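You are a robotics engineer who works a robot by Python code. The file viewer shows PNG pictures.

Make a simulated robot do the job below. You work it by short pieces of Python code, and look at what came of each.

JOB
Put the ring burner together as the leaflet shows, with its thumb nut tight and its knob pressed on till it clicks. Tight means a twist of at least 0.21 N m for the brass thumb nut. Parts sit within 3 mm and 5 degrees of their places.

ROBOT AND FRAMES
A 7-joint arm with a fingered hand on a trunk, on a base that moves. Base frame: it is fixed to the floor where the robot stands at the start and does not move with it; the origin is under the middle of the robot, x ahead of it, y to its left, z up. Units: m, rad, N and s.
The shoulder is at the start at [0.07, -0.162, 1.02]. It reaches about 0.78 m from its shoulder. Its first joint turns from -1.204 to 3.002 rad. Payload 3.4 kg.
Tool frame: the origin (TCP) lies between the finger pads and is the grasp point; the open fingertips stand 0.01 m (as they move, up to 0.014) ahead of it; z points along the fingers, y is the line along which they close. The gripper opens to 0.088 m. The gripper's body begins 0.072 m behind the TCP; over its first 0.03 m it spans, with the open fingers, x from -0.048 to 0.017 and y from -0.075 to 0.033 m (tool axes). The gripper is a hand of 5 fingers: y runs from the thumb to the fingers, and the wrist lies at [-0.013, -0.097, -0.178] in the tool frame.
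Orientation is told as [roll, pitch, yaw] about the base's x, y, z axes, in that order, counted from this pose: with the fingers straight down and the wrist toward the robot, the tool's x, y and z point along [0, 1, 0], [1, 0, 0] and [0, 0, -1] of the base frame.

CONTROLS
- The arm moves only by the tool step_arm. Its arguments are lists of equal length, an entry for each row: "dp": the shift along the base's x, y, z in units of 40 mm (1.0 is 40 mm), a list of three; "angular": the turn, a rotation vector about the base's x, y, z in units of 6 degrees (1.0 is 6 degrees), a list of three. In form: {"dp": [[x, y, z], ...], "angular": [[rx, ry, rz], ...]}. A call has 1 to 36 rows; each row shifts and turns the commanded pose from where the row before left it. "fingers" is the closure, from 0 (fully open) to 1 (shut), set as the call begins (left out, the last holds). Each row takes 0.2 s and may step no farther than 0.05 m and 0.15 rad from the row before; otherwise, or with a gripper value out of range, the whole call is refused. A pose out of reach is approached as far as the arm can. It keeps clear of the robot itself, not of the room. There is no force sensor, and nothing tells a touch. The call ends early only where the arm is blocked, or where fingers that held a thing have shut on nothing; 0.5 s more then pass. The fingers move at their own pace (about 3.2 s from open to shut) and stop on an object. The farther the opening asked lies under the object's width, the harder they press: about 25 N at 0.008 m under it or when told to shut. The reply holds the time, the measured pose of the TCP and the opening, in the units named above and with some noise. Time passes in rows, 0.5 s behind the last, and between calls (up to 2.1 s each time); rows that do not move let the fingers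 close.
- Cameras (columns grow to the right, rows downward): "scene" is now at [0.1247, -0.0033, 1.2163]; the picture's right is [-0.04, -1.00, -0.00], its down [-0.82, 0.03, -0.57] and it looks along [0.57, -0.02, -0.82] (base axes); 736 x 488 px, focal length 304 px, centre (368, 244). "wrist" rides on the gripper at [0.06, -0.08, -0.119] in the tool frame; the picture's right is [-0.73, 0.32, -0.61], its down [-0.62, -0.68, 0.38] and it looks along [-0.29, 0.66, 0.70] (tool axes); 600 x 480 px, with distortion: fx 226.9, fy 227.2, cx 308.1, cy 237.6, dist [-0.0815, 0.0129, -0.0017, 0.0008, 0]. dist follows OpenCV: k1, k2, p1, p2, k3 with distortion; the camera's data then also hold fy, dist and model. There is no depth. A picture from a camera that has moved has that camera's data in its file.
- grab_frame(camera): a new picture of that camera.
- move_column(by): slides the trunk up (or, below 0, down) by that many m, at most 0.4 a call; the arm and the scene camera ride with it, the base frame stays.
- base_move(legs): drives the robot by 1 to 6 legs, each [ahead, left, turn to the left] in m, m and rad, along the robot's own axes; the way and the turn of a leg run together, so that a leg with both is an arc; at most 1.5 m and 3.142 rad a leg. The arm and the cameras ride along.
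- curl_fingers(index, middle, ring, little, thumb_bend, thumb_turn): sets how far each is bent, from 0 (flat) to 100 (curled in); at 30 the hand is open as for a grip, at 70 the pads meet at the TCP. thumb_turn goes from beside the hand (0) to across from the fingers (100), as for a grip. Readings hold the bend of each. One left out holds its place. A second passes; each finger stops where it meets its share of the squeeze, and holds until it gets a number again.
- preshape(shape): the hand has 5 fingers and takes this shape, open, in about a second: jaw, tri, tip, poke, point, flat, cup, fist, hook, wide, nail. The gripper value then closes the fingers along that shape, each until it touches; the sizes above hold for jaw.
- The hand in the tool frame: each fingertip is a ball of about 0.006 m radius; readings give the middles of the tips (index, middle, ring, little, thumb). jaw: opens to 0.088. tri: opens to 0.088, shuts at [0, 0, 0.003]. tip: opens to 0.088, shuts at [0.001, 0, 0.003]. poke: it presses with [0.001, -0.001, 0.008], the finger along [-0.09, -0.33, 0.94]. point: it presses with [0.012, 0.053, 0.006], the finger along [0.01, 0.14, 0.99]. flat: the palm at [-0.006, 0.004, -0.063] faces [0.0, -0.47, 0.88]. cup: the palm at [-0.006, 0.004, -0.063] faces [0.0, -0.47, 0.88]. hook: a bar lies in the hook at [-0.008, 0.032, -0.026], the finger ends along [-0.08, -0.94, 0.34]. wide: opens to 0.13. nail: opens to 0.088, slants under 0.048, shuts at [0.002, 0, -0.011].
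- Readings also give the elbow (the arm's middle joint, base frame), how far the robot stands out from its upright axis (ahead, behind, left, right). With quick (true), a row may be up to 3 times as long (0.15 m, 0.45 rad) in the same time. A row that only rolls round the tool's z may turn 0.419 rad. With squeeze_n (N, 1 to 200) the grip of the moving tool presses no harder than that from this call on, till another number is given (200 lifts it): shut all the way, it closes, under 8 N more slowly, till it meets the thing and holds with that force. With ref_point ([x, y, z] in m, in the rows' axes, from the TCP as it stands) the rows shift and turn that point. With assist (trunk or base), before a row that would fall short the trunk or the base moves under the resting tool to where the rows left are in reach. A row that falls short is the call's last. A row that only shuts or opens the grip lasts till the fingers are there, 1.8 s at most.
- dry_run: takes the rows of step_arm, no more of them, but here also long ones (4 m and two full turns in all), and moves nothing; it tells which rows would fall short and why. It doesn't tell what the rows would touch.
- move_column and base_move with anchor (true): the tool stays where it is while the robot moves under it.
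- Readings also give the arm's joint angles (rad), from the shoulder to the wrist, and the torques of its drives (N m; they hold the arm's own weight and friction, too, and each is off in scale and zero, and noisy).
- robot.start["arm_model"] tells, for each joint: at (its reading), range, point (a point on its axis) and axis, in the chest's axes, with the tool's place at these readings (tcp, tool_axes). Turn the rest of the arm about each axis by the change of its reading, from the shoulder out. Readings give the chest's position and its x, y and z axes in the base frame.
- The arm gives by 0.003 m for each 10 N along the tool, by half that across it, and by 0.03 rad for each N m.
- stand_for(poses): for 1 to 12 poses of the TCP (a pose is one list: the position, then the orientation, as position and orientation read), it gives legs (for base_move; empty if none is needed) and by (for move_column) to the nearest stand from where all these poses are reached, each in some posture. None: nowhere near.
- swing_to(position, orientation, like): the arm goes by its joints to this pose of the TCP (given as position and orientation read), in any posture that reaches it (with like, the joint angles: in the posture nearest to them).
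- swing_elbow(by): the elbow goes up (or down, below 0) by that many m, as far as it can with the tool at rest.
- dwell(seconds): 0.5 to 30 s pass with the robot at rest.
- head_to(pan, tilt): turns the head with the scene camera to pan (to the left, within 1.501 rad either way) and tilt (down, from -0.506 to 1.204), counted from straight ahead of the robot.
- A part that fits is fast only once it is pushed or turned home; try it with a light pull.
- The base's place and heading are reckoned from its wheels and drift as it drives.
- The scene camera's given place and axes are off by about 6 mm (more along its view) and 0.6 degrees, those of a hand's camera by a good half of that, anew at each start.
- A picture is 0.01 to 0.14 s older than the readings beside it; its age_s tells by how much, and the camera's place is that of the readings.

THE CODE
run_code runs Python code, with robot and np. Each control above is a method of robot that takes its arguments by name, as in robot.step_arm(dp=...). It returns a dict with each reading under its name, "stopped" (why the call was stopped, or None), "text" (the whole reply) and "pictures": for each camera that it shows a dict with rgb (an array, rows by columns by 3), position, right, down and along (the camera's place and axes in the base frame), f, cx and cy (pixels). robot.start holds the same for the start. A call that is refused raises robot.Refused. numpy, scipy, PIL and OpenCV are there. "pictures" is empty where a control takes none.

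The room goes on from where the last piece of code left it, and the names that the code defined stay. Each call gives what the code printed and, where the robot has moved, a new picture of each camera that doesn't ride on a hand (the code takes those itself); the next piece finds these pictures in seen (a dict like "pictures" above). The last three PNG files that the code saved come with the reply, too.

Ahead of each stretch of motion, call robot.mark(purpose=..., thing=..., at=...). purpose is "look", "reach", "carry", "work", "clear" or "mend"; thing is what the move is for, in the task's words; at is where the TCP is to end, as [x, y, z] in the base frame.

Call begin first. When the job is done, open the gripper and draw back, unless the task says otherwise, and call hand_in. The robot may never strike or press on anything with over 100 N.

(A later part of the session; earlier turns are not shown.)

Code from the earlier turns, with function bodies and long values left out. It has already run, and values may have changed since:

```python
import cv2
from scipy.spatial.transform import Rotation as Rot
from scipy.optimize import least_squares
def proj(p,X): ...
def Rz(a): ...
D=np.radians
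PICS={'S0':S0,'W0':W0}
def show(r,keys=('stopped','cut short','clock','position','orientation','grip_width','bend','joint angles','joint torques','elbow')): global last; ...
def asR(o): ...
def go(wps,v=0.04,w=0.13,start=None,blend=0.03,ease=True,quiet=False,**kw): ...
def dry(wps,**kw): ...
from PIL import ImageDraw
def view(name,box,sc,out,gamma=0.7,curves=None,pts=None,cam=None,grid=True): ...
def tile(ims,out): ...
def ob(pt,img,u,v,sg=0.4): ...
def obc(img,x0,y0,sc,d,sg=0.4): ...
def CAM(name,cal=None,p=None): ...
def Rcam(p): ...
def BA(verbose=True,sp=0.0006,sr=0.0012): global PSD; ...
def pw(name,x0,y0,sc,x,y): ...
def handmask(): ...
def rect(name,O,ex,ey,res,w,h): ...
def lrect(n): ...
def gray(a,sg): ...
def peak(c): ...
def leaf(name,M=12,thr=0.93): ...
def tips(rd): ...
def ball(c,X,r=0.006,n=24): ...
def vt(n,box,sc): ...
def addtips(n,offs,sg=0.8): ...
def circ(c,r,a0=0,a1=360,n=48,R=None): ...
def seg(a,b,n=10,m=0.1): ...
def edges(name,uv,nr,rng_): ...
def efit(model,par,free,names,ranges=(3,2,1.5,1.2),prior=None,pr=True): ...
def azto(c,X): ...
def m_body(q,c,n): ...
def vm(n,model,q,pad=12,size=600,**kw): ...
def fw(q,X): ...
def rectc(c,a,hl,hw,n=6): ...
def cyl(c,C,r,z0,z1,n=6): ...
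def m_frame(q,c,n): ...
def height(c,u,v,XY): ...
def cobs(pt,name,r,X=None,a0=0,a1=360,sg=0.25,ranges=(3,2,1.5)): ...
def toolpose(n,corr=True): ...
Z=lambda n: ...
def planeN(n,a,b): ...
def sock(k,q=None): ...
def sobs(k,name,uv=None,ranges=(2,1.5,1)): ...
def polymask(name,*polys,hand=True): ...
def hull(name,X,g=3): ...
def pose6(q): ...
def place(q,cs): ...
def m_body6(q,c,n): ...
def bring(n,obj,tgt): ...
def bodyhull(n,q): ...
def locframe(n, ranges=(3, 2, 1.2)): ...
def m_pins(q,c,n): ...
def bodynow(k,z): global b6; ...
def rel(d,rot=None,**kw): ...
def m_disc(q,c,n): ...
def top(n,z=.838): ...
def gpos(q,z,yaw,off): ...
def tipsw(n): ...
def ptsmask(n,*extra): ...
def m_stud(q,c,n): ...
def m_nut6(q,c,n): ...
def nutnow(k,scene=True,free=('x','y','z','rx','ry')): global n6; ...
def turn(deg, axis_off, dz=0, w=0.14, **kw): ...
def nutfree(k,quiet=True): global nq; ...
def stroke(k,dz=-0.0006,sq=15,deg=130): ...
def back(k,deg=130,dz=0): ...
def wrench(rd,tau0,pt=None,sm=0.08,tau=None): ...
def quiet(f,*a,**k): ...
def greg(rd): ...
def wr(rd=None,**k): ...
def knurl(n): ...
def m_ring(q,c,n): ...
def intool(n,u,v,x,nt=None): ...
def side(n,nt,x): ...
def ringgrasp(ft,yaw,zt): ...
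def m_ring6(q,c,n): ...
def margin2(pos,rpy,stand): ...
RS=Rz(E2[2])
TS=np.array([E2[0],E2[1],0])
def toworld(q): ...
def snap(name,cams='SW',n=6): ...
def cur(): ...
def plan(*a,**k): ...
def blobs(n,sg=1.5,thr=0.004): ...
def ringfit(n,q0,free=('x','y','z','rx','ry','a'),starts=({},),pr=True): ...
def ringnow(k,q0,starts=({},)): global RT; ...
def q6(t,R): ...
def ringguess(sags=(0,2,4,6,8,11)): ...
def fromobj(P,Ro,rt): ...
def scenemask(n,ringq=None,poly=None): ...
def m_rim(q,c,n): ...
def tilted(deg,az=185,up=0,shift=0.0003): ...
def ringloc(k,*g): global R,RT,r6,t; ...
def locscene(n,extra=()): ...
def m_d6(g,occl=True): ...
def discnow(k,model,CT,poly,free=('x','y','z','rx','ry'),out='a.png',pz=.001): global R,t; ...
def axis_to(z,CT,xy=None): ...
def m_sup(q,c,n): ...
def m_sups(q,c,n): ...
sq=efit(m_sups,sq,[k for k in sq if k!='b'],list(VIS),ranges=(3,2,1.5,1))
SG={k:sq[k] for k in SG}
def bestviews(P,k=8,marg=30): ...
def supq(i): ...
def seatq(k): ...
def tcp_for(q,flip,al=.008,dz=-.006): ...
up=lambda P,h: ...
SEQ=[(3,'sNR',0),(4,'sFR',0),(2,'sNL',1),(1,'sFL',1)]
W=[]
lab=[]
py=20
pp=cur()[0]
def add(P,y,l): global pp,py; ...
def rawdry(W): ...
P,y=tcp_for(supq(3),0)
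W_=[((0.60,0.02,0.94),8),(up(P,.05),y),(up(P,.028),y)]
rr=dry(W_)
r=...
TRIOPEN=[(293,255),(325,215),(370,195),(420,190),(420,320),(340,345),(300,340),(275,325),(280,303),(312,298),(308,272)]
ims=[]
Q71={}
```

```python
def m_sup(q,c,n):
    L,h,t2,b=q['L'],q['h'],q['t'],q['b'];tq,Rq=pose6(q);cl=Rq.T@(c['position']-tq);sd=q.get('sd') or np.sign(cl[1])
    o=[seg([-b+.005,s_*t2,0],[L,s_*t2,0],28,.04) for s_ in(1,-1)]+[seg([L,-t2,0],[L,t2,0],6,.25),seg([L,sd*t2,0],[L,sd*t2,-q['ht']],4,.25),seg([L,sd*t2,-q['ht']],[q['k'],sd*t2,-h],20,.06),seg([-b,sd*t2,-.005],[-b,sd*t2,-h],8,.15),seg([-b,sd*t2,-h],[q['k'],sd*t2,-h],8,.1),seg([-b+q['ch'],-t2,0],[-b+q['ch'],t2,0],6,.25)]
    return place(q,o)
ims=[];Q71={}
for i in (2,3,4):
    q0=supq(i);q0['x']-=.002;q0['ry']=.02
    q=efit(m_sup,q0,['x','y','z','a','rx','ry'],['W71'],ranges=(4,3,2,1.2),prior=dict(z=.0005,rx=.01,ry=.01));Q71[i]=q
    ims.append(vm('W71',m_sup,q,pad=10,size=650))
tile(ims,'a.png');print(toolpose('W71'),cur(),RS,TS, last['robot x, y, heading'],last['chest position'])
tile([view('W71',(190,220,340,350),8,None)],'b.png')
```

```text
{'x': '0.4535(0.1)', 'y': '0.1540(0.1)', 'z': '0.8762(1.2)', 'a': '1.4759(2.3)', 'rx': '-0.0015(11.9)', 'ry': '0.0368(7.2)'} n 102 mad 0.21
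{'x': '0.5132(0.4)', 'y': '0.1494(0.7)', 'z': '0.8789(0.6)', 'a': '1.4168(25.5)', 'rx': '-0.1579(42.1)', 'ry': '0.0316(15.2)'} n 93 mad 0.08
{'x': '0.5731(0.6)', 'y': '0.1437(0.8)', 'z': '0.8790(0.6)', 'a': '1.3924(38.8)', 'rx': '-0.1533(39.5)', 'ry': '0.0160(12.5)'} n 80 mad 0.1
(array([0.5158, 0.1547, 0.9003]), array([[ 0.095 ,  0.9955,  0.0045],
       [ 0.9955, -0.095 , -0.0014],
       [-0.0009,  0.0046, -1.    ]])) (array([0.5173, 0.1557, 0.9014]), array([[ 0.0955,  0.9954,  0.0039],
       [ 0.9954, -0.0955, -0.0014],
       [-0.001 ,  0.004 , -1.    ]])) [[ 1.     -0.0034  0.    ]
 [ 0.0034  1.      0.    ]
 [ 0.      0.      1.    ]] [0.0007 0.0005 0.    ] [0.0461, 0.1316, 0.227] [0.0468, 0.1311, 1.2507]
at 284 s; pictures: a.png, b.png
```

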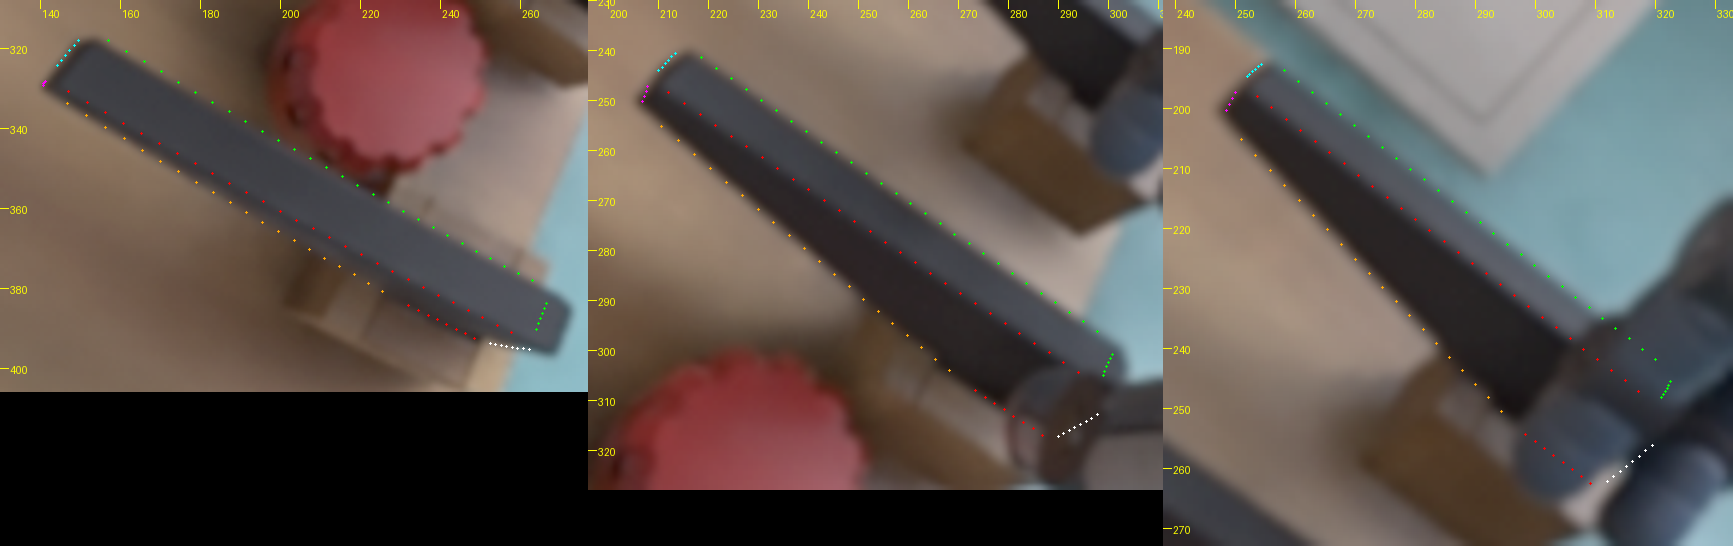

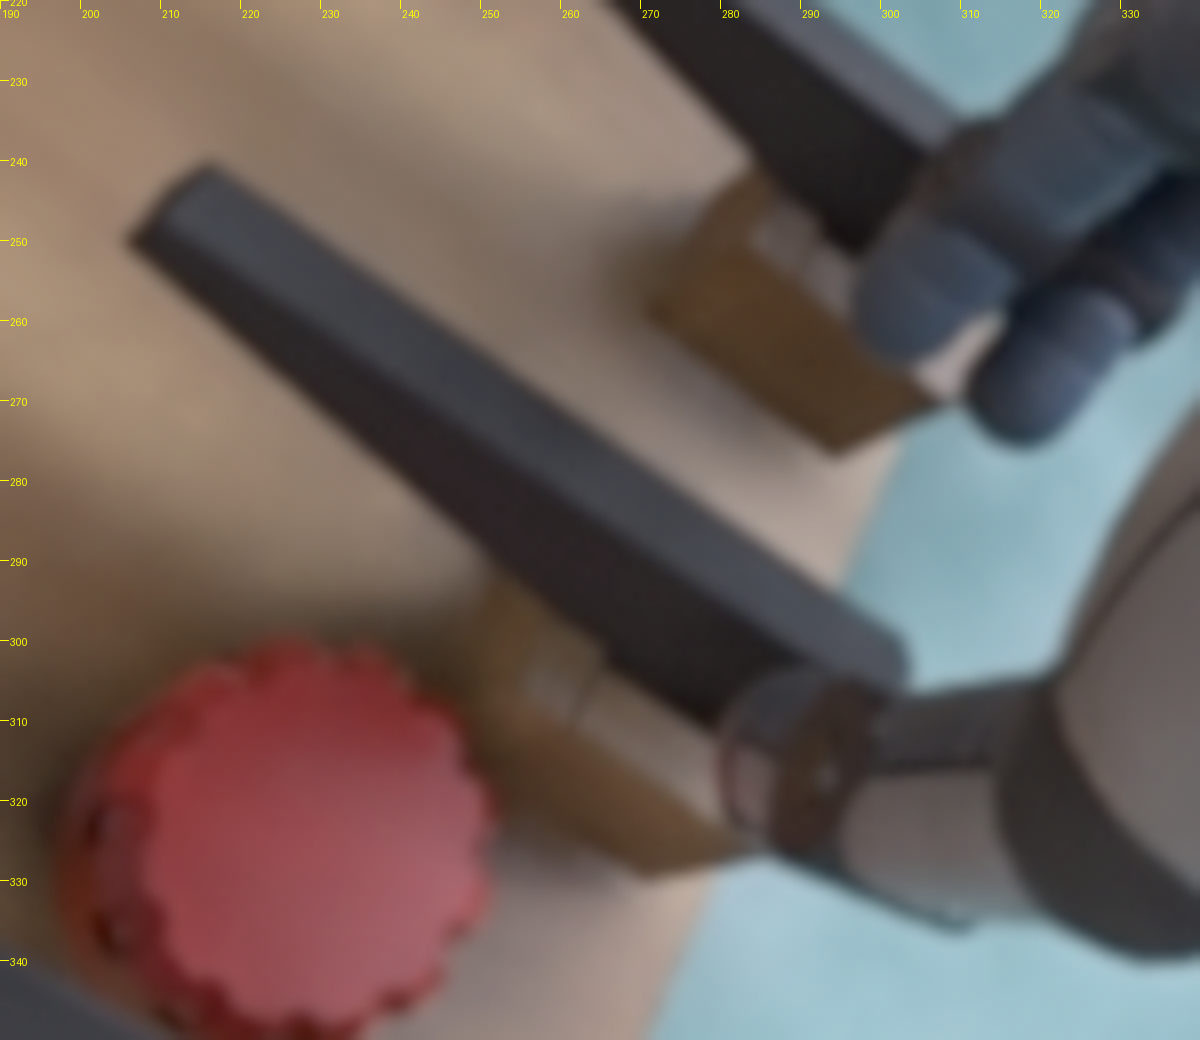

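```python
def sup_edges(q,cl):
    L,h,t2,b,ch=q['L'],q['h'],q['t'],q['b'],q['ch'];sd=np.sign(cl[1]);cz=q.get('cz',ch)
    o=[seg([-b+ch,s_*t2,0],[L,s_*t2,0],28,.04) for s_ in(1,-1)]+[seg([L,-t2,0],[L,t2,0],6,.25),seg([L,sd*t2,0],[L,sd*t2,-q['ht']],4,.25),seg([L,sd*t2,-q['ht']],[q['k'],sd*t2,-h],20,.08)]
    if cl[0]>L+.02:o+=[seg([L,-t2,-q['ht']],[L,t2,-q['ht']],5,.25),seg([L,-sd*t2,0],[L,-sd*t2,-q['ht']],4,.25)]
    o+=[seg([-b,sd*t2,-cz],[-b,sd*t2,-.018],8,.12)]
    if cl[0]<-.03:o+=[seg([-b,-sd*t2,-cz],[-b,-sd*t2,-.018],8,.12),seg([-b+ch,-t2,0],[-b+ch,t2,0],6,.25)]
    if cl[0]+b<cl[2]*.9:o+=[seg([-b,-t2,-cz],[-b,t2,-cz],6,.25)]
    else:o+=[seg([-b+ch,-t2,0],[-b+ch,t2,0],6,.25)]
    return o
VS={'W50':[2,3],'W48':[2,3],'W53':[3,4],'W55':[4],'W60':[2],'W71':[2,3,4],'W2':[1,2],'W7':[2],'W15':[3,4],'S70':[1,2,3,4],'S0':[1,2,3,4],'S9':[1,2,3,4]}
for n in VS:
    if n!='W71':polymask(n)
CL={(n,i):pose6(supq(i))[1].T@(CAM(n)['position']-pose6(supq(i))[0]) for n in VS for i in VS[n]}
def m_all(q,c,n):
    o=[]
    for i in VS[n]:
        qq=dict(q,x=q['x%d'%i]+q['dx'+n],y=q['y%d'%i]+q['dy'+n],z=q['z']+q['dz'+n],a=q['a%d'%i],rx=0)
        o+=place(qq,sup_edges(qq,CL[n,i]))
    return o
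par=dict(sq,ry=0.01,cz=.004,k=.012,h=.023);pri={}
for i in range(1,5):par['a%d'%i]=D(85);pri['a%d'%i]=.05
for n in VS:
    for a_ in 'xyz':par['d'+a_+n]=0;pri['d'+a_+n]=.0005
par['dxW71']=-.002
free=['L','h','t','ht','ch','cz','z','ry']+['%s%d'%(a_,i) for a_ in 'xy' for i in range(1,5)]+list(pri)
s2=efit(m_all,par,free,list(VS),ranges=(3,2.5,2,1.5,1.2),prior=pri)
tile([vm(n,m_all,s2,pad=8,size=650) for n in('W50','W53','W71')],'a.png');tile([vm(n,m_all,s2,pad=8,size=650) for n in('W2','W7','S0')],'b.png')
```

```text
{'L': '0.0703(0.2)', 'h': '0.0226(0.2)', 't': '0.0037(0.0)', 'ht': '0.0092(0.1)', 'ch': '0.0002(0.2)', 'cz': '-0.0003(0.2)', 'z': '0.8784(0.4)', 'ry': '0.0204(4.3)', 'x1': '0.3951(0.3)', 'x2': '0.4554(0.3)', 'x3': '0.5154(0.4)', 'x4': '0.5748(0.4)', 'y1': '0.1600(0.3)', 'y2': '0.1542(0.3)', 'y3': '0.1487(0.3)', 'y4': '0.1430(0.3)', 'a1': '1.4868(2.9)', 'a2': '1.4981(1.7)', 'a3': '1.5071(1.9)', 'a4': '1.4892(2.5)', 'dxW50': '-0.0005(0.4)', 'dyW50': '0.0005(0.4)', 'dzW50': '-0.0001(0.4)', 'dxW48': '-0.0012(0.4)', 'dyW48': '0.0013(0.4)', 'dzW48': '0.0002(0.4)', 'dxW53': '0.0001(0.4)', 'dyW53': '0.0054(0.9)', 'dzW53': '-0.0045(0.6)', 'dxW55': '0.0016(0.5)', 'dyW55': '0.0158(1.9)', 'dzW55': '-0.0104(1.1)', 'dxW60': '-0.0010(0.8)', 'dyW60': '0.0024(1.0)', 'dzW60': '-0.0000(0.6)', 'dxW71': '-0.0012(0.3)', 'dyW71': '0.0002(0.3)', 'dzW71': '-0.0012(0.4)', 'dxW2': '-0.0001(0.3)', 'dyW2': '-0.0004(0.7)', 'dzW2': '-0.0002(0.5)', 'dxW7': '0.0003(0.4)', 'dyW7': '-0.0002(0.5)', 'dzW7': '-0.0002(0.6)', 'dxW15': '-0.0000(0.4)', 'dyW15': '-0.0004(0.6)', 'dzW15': '0.0003(0.5)', 'dxS70': '-0.0012(0.4)', 'dyS70': '0.0000(0.3)', 'dzS70': '-0.0000(0.5)', 'dxS0': '0.0001(0.5)', 'dyS0': '0.0000(0.4)', 'dzS0': '0.0002(0.4)', 'dxS9': '0.0001(0.4)', 'dyS9': '-0.0002(0.3)', 'dzS9': '0.0001(0.5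)'} n 2602 mad 0.2
at 284 s; pictures: a.png, b.png
```

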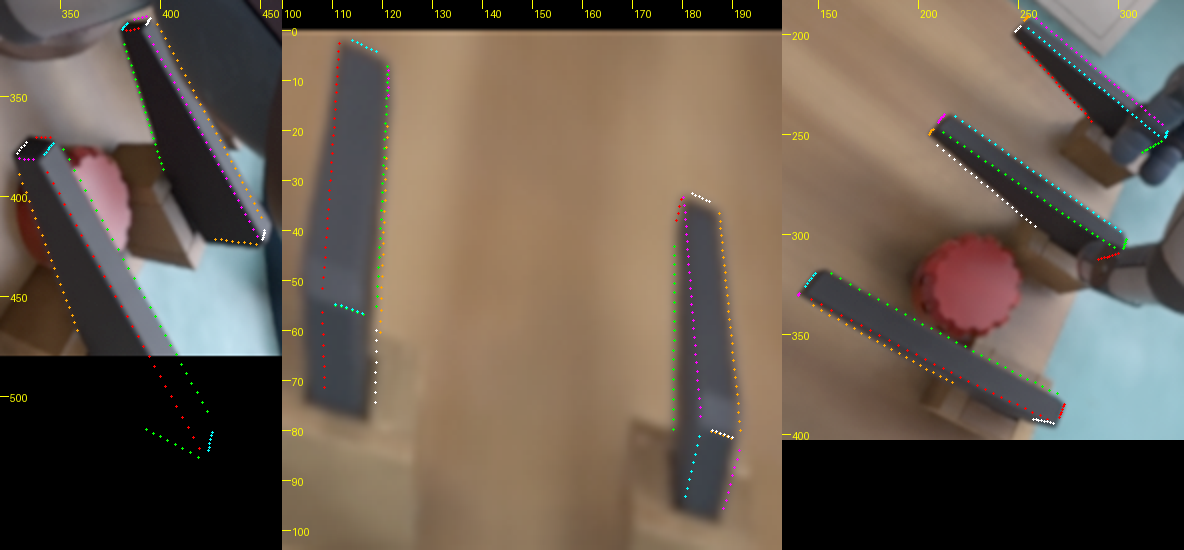

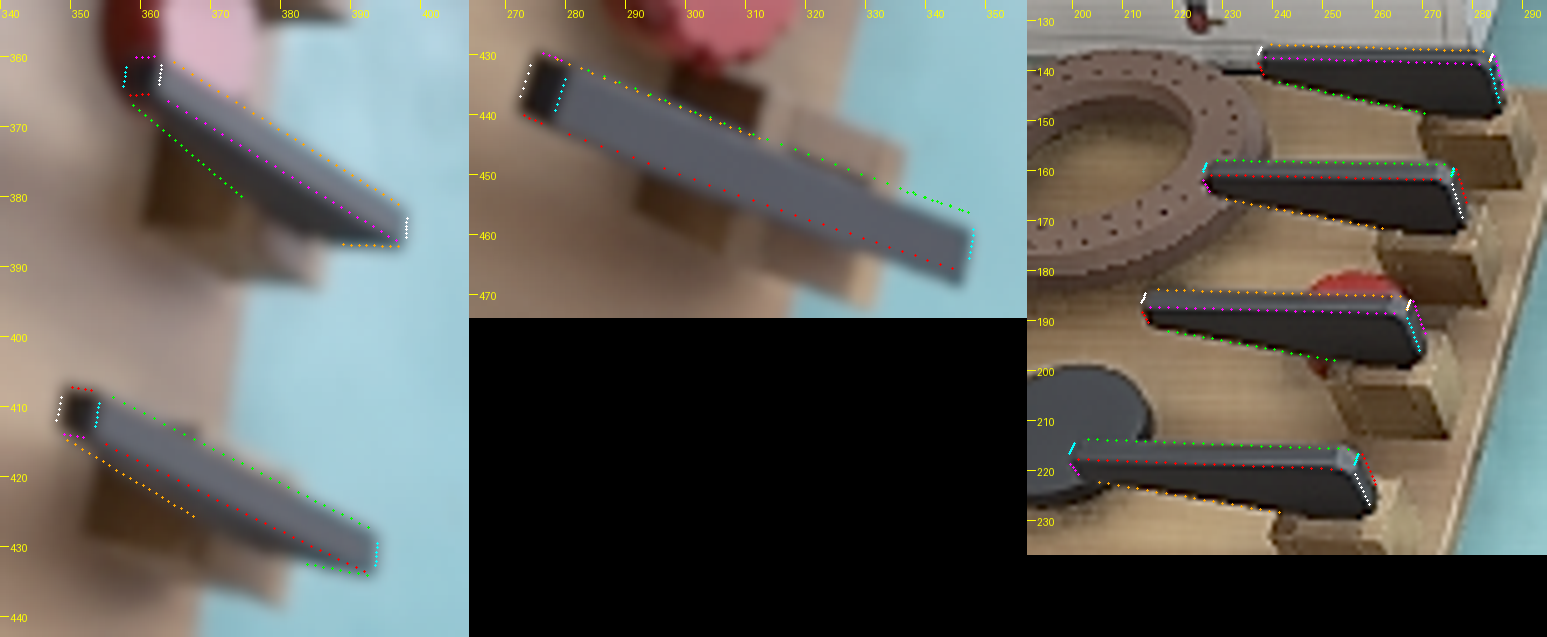

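```python
t,R=cur()
robot.mark(purpose='reach',thing='pan support',at=[0.516,0.157,0.872])
r=go([(t+[-.0006,.002,-.029],-4.6)],v=.012,fingers=0.76,quiet=True)
snap('72a','W')
r=robot.step_arm(**Z(1),fingers=1.0,squeeze_n=20);show(r,('stopped','grip_width','bend','fingertips','position','joint angles'))
snap('72');print(wr(PICS['W72a']['rd']),wr())
tile([view('W72a',(170,200,350,350),5,None),view('W72',(170,200,350,350),5,None)],'a.png')
```

```text
position [0.514, 0.1568, 0.8722]
  orientation [-0.003, 0.006, -0.087]
  grip_width 0.021
  joint torques [10.51, -0.37, 3.56, 0.98, -0.34, -0.18, -0.13]
  joints allow a turn about the tool's z of [1.396, -3.491]
  position [0.5144, 0.1566, 0.8718]
  grip_width 0.0023
  bend [69.0, 70.0, 98.0, 99.0, 69.0, 100.0]
  fingertips [[0.0062, 0.0071, 0.0021], [-0.0074, 0.0062, 0.0031], [-0.0212, -0.0061, -0.05], [-0.0298, -0.0071, -0.0549], [0.0012, -0.0083, 0.0011]]
  joint angles [1.44, 0.466, -2.169, 1.939, 0.565, -1.332, 2.178]
  joints allow a turn about the tool's z of [1.396, -3.491]
  hand exerts F [ 0.7  0.5 -1.2] M [-0.018  0.02   0.06 ] sd [0.63 0.55 1.04 0.08 0.08 0.05]
  hand exerts F [-0.5  0.7  0.1] M [ 0.019  0.004 -0.   ] sd [0.63 0.55 1.04 0.08 0.08 0.05]
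[ 0.7021  0.4544 -1.1781 -0.0181  0.0198  0.0602] [-0.5472  0.734   0.0824  0.0195  0.0035 -0.0004]
at 287 s; pictures: scene, a.png
```

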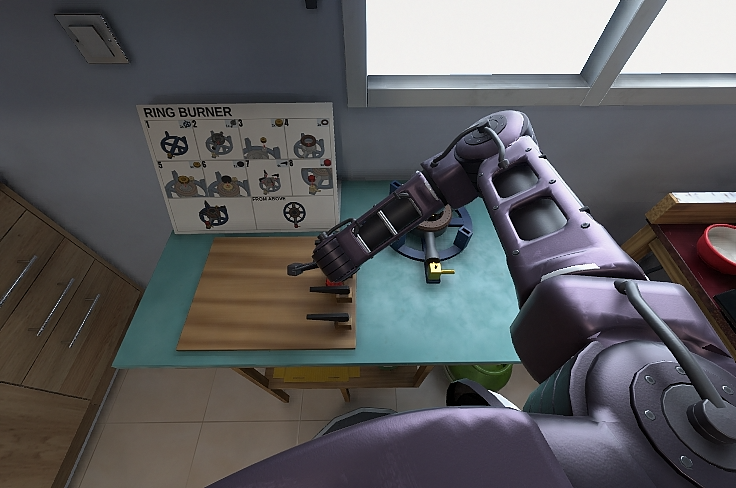

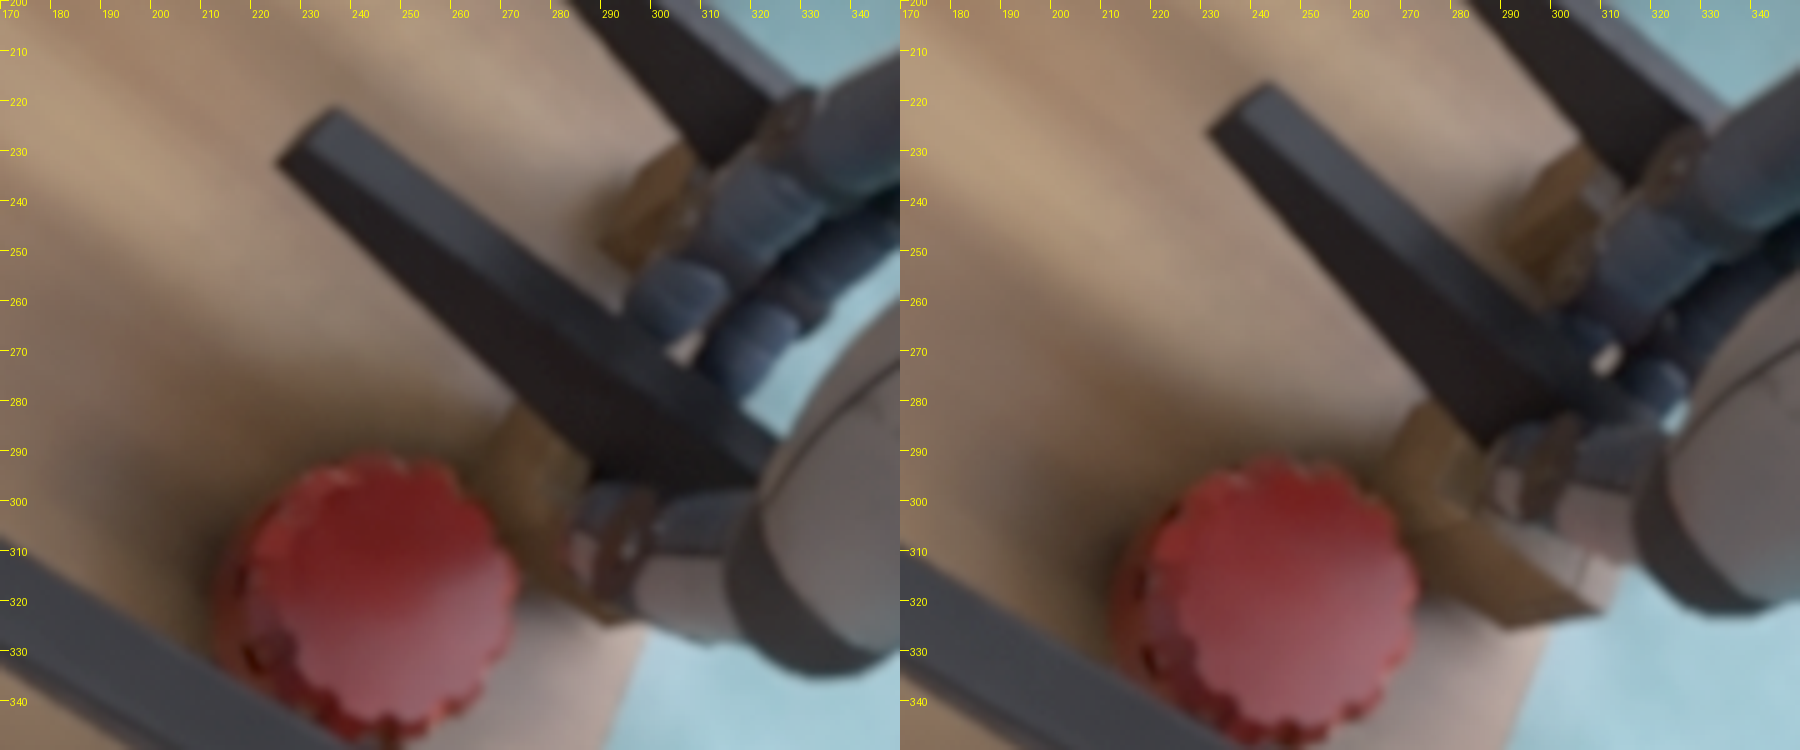

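```python
Q,y2=tcp_for(seatq('sNR'),0)
robot.mark(purpose='carry',thing='pan support',at=Q.tolist())
t,R=cur();rr=dry([(up(t,.045),R)],v=.009)
r=go([(up(t,.045),R)],v=.009);snap('73');wr()
tile([view('W73',(170,190,370,390),5,None,gamma=.55),view('S73',(280,220,380,320),8,None)],'a.png')
```

```text
7 every row is in reach
fingertips at the last pose, as now bent (base frame): [[0.522, 0.161, 0.914], [0.52, 0.147, 0.914], [0.507, 0.136, 0.967], [0.505, 0.127, 0.972], [0.506, 0.158, 0.915]]
  clock 288.7
  position [0.5132, 0.1555, 0.9164]
  orientation [-0.003, 0.006, -0.087]
  grip_width 0.0023
  bend [69.0, 70.0, 100.0, 100.0, 69.0, 100.0]
  joint angles [1.6, 0.469, -2.203, 2.044, 0.682, -1.339, 2.197]
  joint torques [11.84, -0.65, 4.03, 0.82, -0.3, -0.39, -0.11]
  elbow [0.4552, -0.0597, 1.2391]
  joints allow a turn about the tool's z of [1.571, -1.222]
  hand exerts F [-0.4 -0.4  2.1] M [-0.026  0.036  0.011] sd [0.63 0.55 1.04 0.08 0.08 0.05]
at 289 s; pictures: scene, a.png
```

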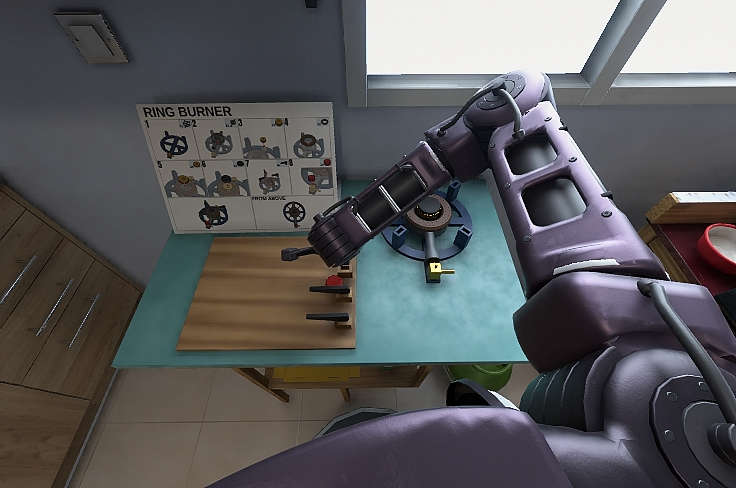

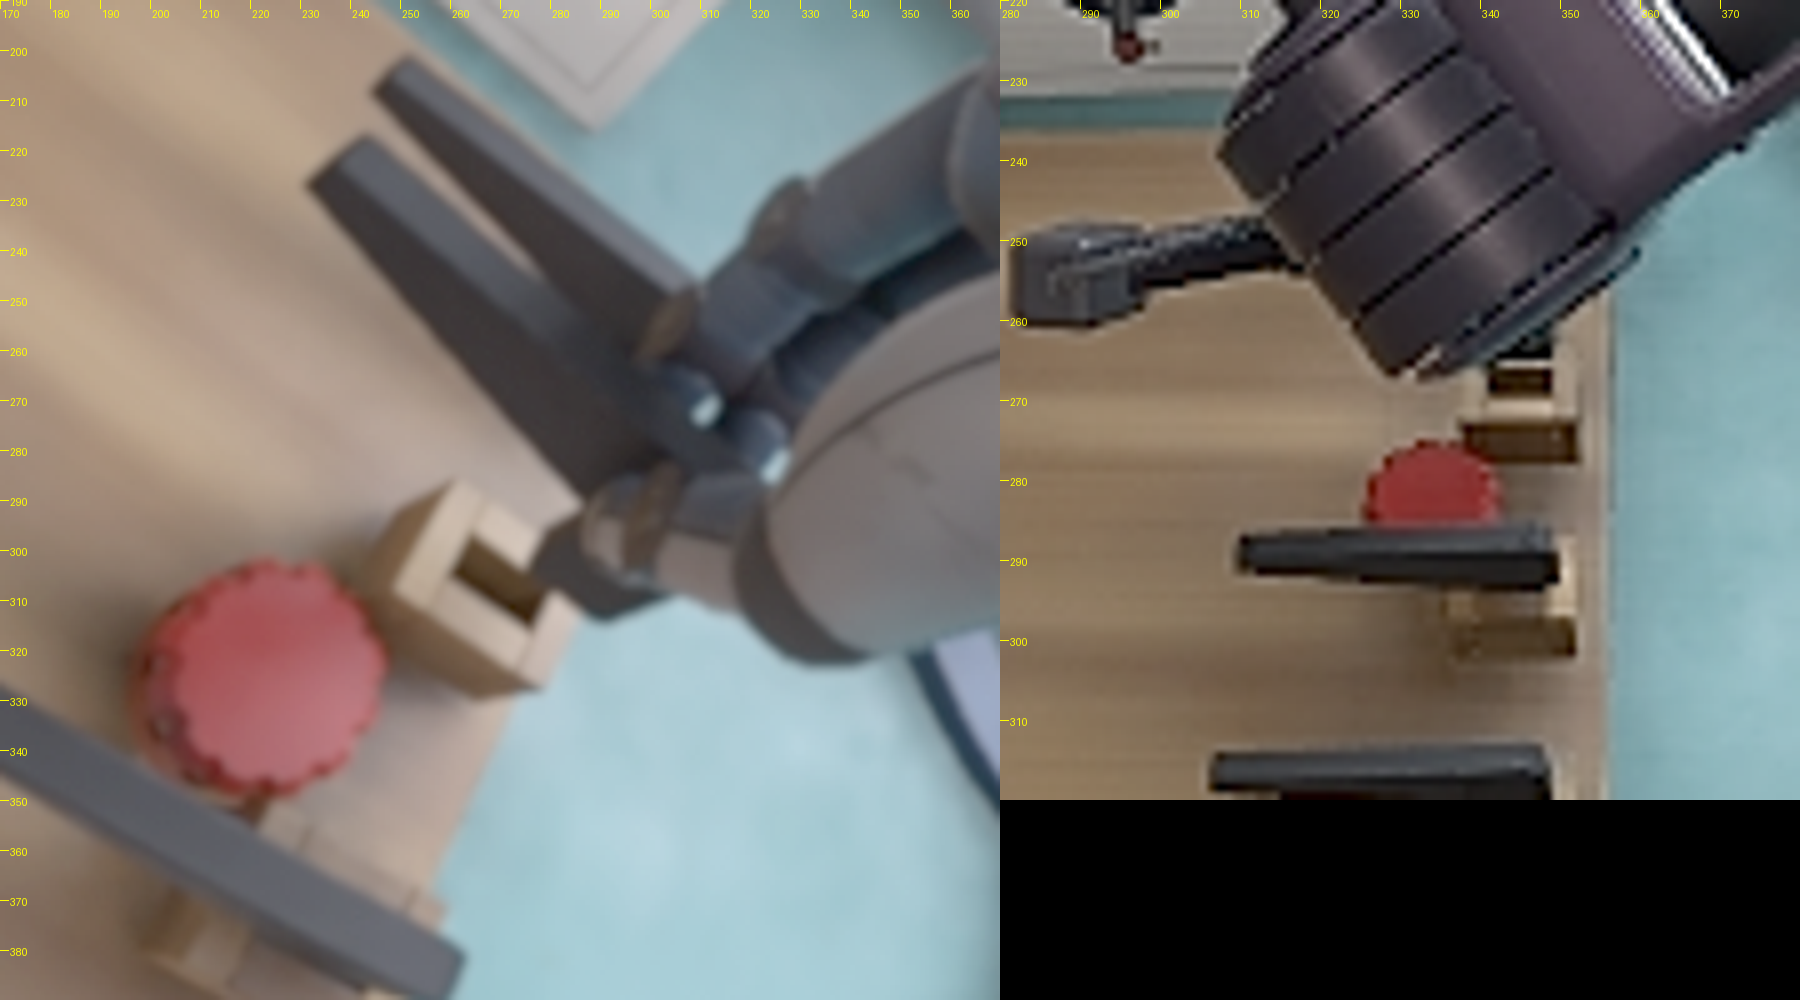

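```python
def m_hold(q,c,n):
    o=rectc([0,0,0],0,q['sl'],q['sw'])+rectc([0,0,0],0,q['pl'],q['pw'])
    H=q['z']-.8287+q.get('dzb',0)
    o+=[seg([q['pl'],q['pw'],-H],[-q['pl'],q['pw'],-H],8),seg([-q['pl'],q['pw'],-H],[-q['pl'],q['pw'],0],8),seg([q['pl'],q['pw'],-H],[q['pl'],q['pw'],0],8)]
    return place(q,o)
TRISHUT=[(286,289),(296,283),(322,283),(322,270),(297,262),(298,250),(325,222),(370,195),(420,190),(420,320),(340,330),(320,322),(312,313),(298,311),(286,304)]
PEGP=[(274,303),(286,289),(310,305),(291,317)]
polymask('W73',TRISHUT,PEGP)
hq=efit(m_hold,dict(x=.5135,y=.1495,z=.852,rx=0,ry=0,a=D(84.7),sl=.0097,sw=.0047,pl=.0157,pw=.0107),['x','y','z','a','sl','sw','pl','pw'],['W73'],ranges=(4,3,2,1.2))
tile([vm('W73',m_hold,hq,pad=8,size=800),view('W73',(265,275,325,325),15,None,gamma=.5)],'a.png')
```

```text
{'x': '0.5125(0.4)', 'y': '0.1491(0.4)', 'z': '0.8565(1.0)', 'a': '1.4825(13.7)', 'sl': '0.0095(0.2)', 'sw': '0.0045(0.2)', 'pl': '0.0169(0.2)', 'pw': '0.0117(0.2)'} n 56 mad 0.1
at 289 s; pictures: a.png
```

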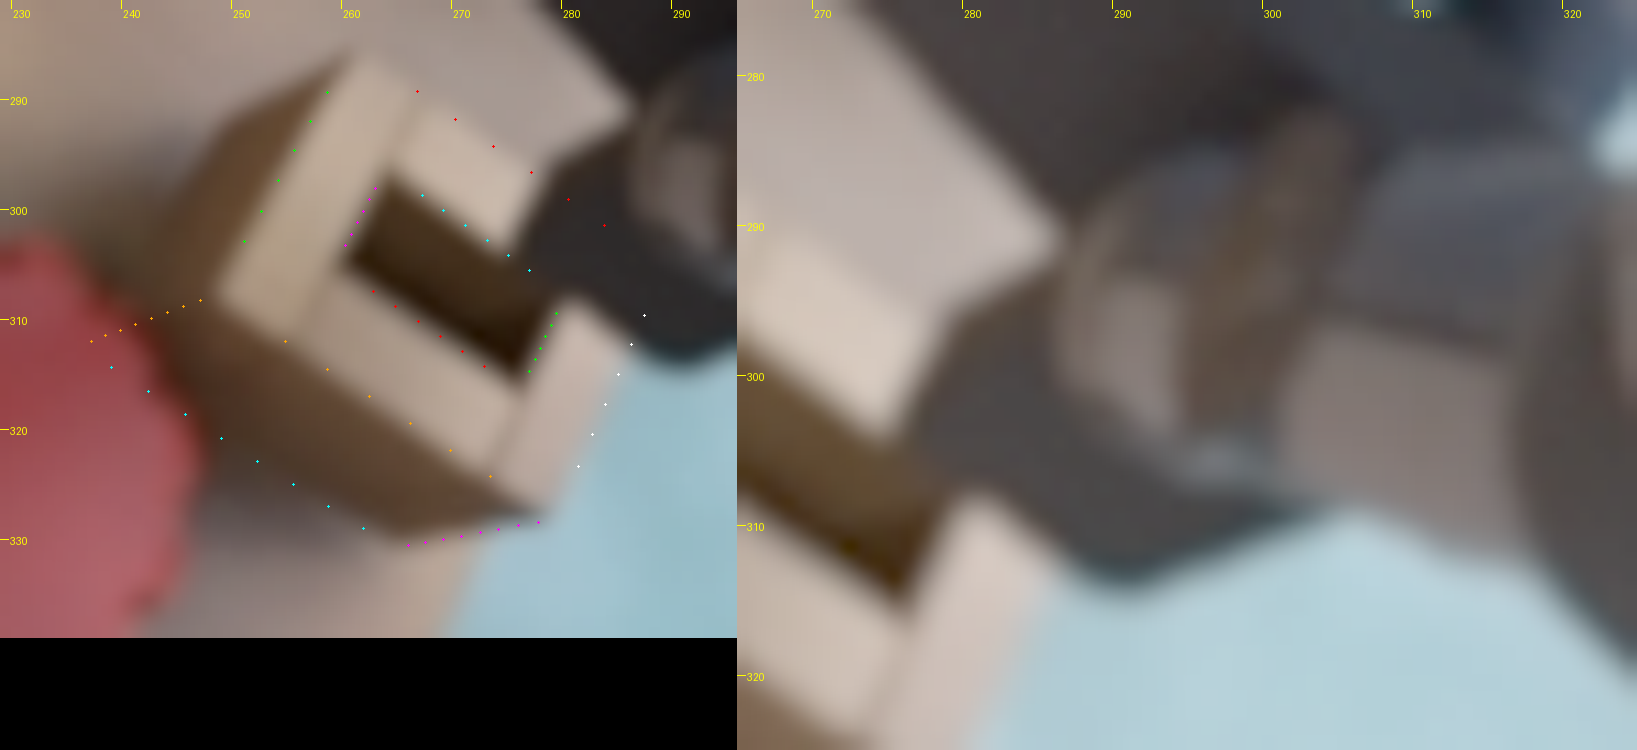

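```python
def prism(prof,t2,skip=()):
    # convex profile (x,z) counter-clockwise, extruded along y; returns edges, half-spaces
    P=np.array(prof,float);n=len(P);E=[];H=[[0,1,0,t2],[0,-1,0,t2]]
    for i in range(n):
        a,b=P[i],P[(i+1)%n];d=b-a;nn=np.array([d[1],-d[0]])/np.linalg.norm(d);H.append([nn[0],0,nn[1],nn@a])
        if i not in skip:
            for s_ in(1,-1):E.append(([a[0],s_*t2,a[1]],[b[0],s_*t2,b[1]]))
        E.append(([a[0],-t2,a[1]],[a[0],t2,a[1]]))
    return np.array(E),np.array(H,float)
def g_sup(q):
    L,h,b=q['L'],q['h'],q['b']
    A=prism([(-b,-h),(q['k'],-h),(L,-q['ht']),(L,0),(-b+q['ch'],0),(-b,-q['cz'])],q['t'],skip=(0,))
    B=prism([(q['pc']-q['pa'],-q['pb']),(q['pc']+q['pa'],-q['pb']),(q['pc']+q['pa'],-h),(q['pc']-q['pa'],-h)],q['t'],skip=(2,))
    return np.concatenate([A[0],B[0]]),[A[1],B[1]]
def g_hold(sl,sw,pl,pw,H):
    A=prism([(-pl,-H),(pl,-H),(pl,0),(-pl,0)],pw);C=np.array([[sl,sw,0],[-sl,sw,0],[-sl,-sw,0],[sl,-sw,0]])
    return np.concatenate([A[0],np.stack([C,np.roll(C,1,0)],1)]),[A[1]]
def gput(g,t_,R_):
    return g[0]@R_.T+t_,[np.c_[H[:,:3]@R_.T,H[:,3]+H[:,:3]@R_.T@t_] for H in g[1]]
def gsum(gs): return np.concatenate([g[0] for g in gs]),sum([g[1] for g in gs],[])
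def gsample(g,c,step=1.5):
    E,HS=g;idx=[];fr_=[]
    ua,ub=proj(c,E[:,0]),proj(c,E[:,1])
    for i in range(len(E)):
        l=np.linalg.norm(ua[i]-ub[i])
        if l<3.2 or l>900:continue
        m=1.5/l;k=max(1,int((l-3)/step)+1);s_=np.linspace(m,1-m,k) if k>1 else np.array([.5]);idx+=[i]*k;fr_+=list(s_)
    idx=np.array(idx);fr_=np.array(fr_);X=E[idx,0]+fr_[:,None]*(E[idx,1]-E[idx,0]);d=c['position']-X;vis=np.ones(len(X),bool)
    for H in HS:
        num=H[:,3]-2e-5-X@H[:,:3].T;den=d@H[:,:3].T;tt=num/np.where(np.abs(den)<1e-12,1e-12,den)
        lo=np.maximum(np.where(den<0,tt,-9).max(1),0);hi=np.minimum(np.where(den>=0,tt,9).min(1),1);vis&=~(lo<hi)
    idx,fr_,X=idx[vis],fr_[vis],X[vis]
    uv=proj(c,X);tg=proj(c,X+1e-3*(E[idx,1]-E[idx,0]))-uv;tg/=np.linalg.norm(tg,axis=1)[:,None]
    dd=np.linalg.norm(uv[:,None]-uv[None],axis=2);near=((dd<1.7)&(idx[:,None]!=idx[None])&(np.abs(tg@tg.T)>.9)).any(1)
    k=~near;return idx[k],fr_[k],uv[k],np.c_[tg[k,1],-tg[k,0]]
def gfit(model,par,free,names,ranges=(3,2,1.5,1.2),prior=None,pr=True,extra=None,wt=None):
    global GT
    par=dict(par);cams={n:CAM(n) for n in names};x=np.array([par[k] for k in free],float);x00=x.copy();ps=np.array([(prior or {}).get(k,0.05) for k in free])
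    def mk(x): q=dict(par);q.update(zip(free,x));return q
    for rg in ranges:
        T={}
        for n in names:
            idx,f_,uv,nr=gsample(model(mk(x),n),cams[n]);e,ok=edges(n,uv,nr,rg if n[0]=='W' else max(1,rg*.6));T[n]=(idx[ok],f_[ok],e[ok],nr[ok])
        def f(x):
            q=mk(x);o=[]
            for n in names:
                E=model(q,n)[0];idx,f_,e,nr=T[n];o.append(((proj(cams[n],E[idx,0]+f_[:,None]*(E[idx,1]-E[idx,0]))-e)*nr).sum(1))
            o=np.concatenate(o);o=np.sign(o)*.4*np.sqrt(np.log1p((o/.4)**2))
            return np.r_[o,(x-x00)/ps*.5,(np.array(extra(q))*.5 if extra else [])]
        so=least_squares(f,x,x_scale=1e-3,max_nfev=25);x=so.x
    sd=0.5*np.sqrt(np.diag(np.linalg.pinv(so.jac.T@so.jac)));GT=T
    if pr: print({k:'%.4f(%.1f)'%(v,1e3*e) for k,v,e in zip(free,x,sd)},'n',len(so.fun),'mad',np.median(np.abs(so.fun)).round(2))
    return mk(x)
def gv(n,model,q,pad=10,size=650,box=None,gamma=.6):
    c=CAM(n);uv=gsample(model(q,n),c)[2];H,W_=PICS[n]['rgb'].shape[:2];uv=uv[(uv[:,0]>0)&(uv[:,0]<W_-1)&(uv[:,1]>0)&(uv[:,1]<H-1)]
    if box is None:
        lo=np.floor(uv.min(0)-pad).astype(int);hi=np.ceil(uv.max(0)+pad).astype(int);box=(int(lo[0]),int(lo[1]),int(hi[0]),int(hi[1]))
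    sc=max(1,int(round(size/max(box[2]-box[0],box[3]-box[1]))));im=view(n,box,sc,None,gamma=gamma);d=ImageDraw.Draw(im);m=PICS[n].get('mask')
    for u,v in uv:
        x,y=(u-box[0])*sc,(v-box[1])*sc;d.ellipse([x-1,y-1,x+1,y+1],fill='lime' if m is None or m[int(v),int(u)] else 'red')
    return im
VS={'W50':[2,3],'W48':[2,3],'W53':[3,4],'W71':[2,3,4],'W72a':[3],'W2':[1,2],'W15':[3,4],'S70':[1,2,3,4],'S0':[1,2,3,4],'W73':[2]}
polymask('W72a',[(280,310),(285,296),(322,296),(325,286),(295,264),(295,250),(322,217),(370,195),(420,190),(420,320),(340,340),(300,330),(281,318)])
def knobmask(n): cv2.fillPoly(PICS[n]['mask'],[hull(n,np.concatenate([circ([.4855,.1705,z_],.0205) for z_ in(.8287,.854)]))],0)
for n in VS:knobmask(n)
def M_all(q,n):
    gs=[];d=np.array([q['dx'+n],q['dy'+n],q['dz'+n]]);Rh=Rz(q['ah'])
    for i in sorted(set(VS[n]+([3] if n=='W73' else []))):
        C=np.array([q['x'],q['y'],q['zh']])+Rh@[0,-(i-3)*q['pitch'],0]+d
        gs.append(gput(g_hold(q['sl'],q['sw'],q['pl'],q['pw'],q['H']),C,Rh))
        if i in VS[n]:
            Rs=Rz(q['a%d'%i])@Rot.from_rotvec([0,q['ry'],0]).as_matrix();gs.append(gput(g_sup(q),C+Rs@[0,0,q['h']]+[0,0,q['gap']],Rs))
    return gsum(gs)
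par=dict(L=.0705,h=.022,t=.0037,ht=.009,b=.012,k=.012,ch=.005,cz=.003,pc=0,pa=.008,pb=.046,x=.5150,y=.1487,zh=.8567,ah=D(84.7),pitch=.06,sl=.0095,sw=.0045,pl=.0168,pw=.0117,H=.028,ry=0.01,gap=0,a1=1.487,a2=1.498,a3=1.507,a4=1.489)
pri={}
for n in VS:
    for a_ in 'xyz':par['d'+a_+n]=0;pri['d'+a_+n]=.0008
for n in('W71','W72a','W73','S70'):par['dx'+n]=-.0015
free=['L','h','t','ht','b','k','ch','cz','x','y','zh','ah','pitch','sl','sw','pl','pw','H','ry','a1','a2','a3','a4']+list(pri)
import time;t0=time.time()
s3=gfit(M_all,par,free,list(VS),ranges=(3,2,1.5,1.2),prior=pri);print(time.time()-t0)
tile([gv(n,M_all,s3) for n in('W50','W53','W71')],'a.png');tile([gv(n,M_all,s3) for n in('W73','W72a','S0')],'b.png')
```

```text
{'L': '0.0698(0.1)', 'h': '0.0247(0.1)', 't': '0.0037(0.0)', 'ht': '0.0082(0.1)', 'b': '0.0129(0.1)', 'k': '0.0076(0.3)', 'ch': '0.0057(0.4)', 'cz': '0.0029(0.2)', 'x': '0.5139(0.3)', 'y': '0.1490(0.3)', 'zh': '0.8559(0.4)', 'ah': '1.4762(0.6)', 'pitch': '0.0600(0.1)', 'sl': '0.0096(0.2)', 'sw': '0.0047(0.1)', 'pl': '0.0166(0.0)', 'pw': '0.0116(0.0)', 'H': '0.0262(0.1)', 'ry': '0.0594(1.5)', 'a1': '1.4741(2.2)', 'a2': '1.4723(0.7)', 'a3': '1.4738(1.0)', 'a4': '1.4758(1.5)', 'dxW50': '-0.0004(0.3)', 'dyW50': '-0.0001(0.3)', 'dzW50': '-0.0001(0.3)', 'dxW48': '-0.0010(0.3)', 'dyW48': '0.0009(0.3)', 'dzW48': '-0.0001(0.3)', 'dxW53': '-0.0008(0.3)', 'dyW53': '-0.0001(0.5)', 'dzW53': '-0.0006(0.3)', 'dxW71': '-0.0011(0.3)', 'dyW71': '-0.0009(0.3)', 'dzW71': '-0.0011(0.3)', 'dxW72a': '-0.0008(0.4)', 'dyW72a': '0.0002(0.3)', 'dzW72a': '0.0001(0.5)', 'dxW2': '0.0004(0.3)', 'dyW2': '-0.0002(0.5)', 'dzW2': '-0.0002(0.5)', 'dxW15': '0.0006(0.3)', 'dyW15': '-0.0006(0.4)', 'dzW15': '-0.0002(0.4)', 'dxS70': '-0.0011(0.4)', 'dyS70': '0.0000(0.4)', 'dzS70': '0.0002(0.6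)', 'dxS0': '-0.0002(0.4)', 'dyS0': '0.0004(0.4)', 'dzS0': '0.0009(0.4)', 'dxW73': '-0.0017(0.3)', 'dyW73': '0.0004(0.3)', 'dzW73': '0.0011(0.3)'} n 3675 mad 0.18
27.600171089172363
at 289 s; pictures: a.png, b.png
```

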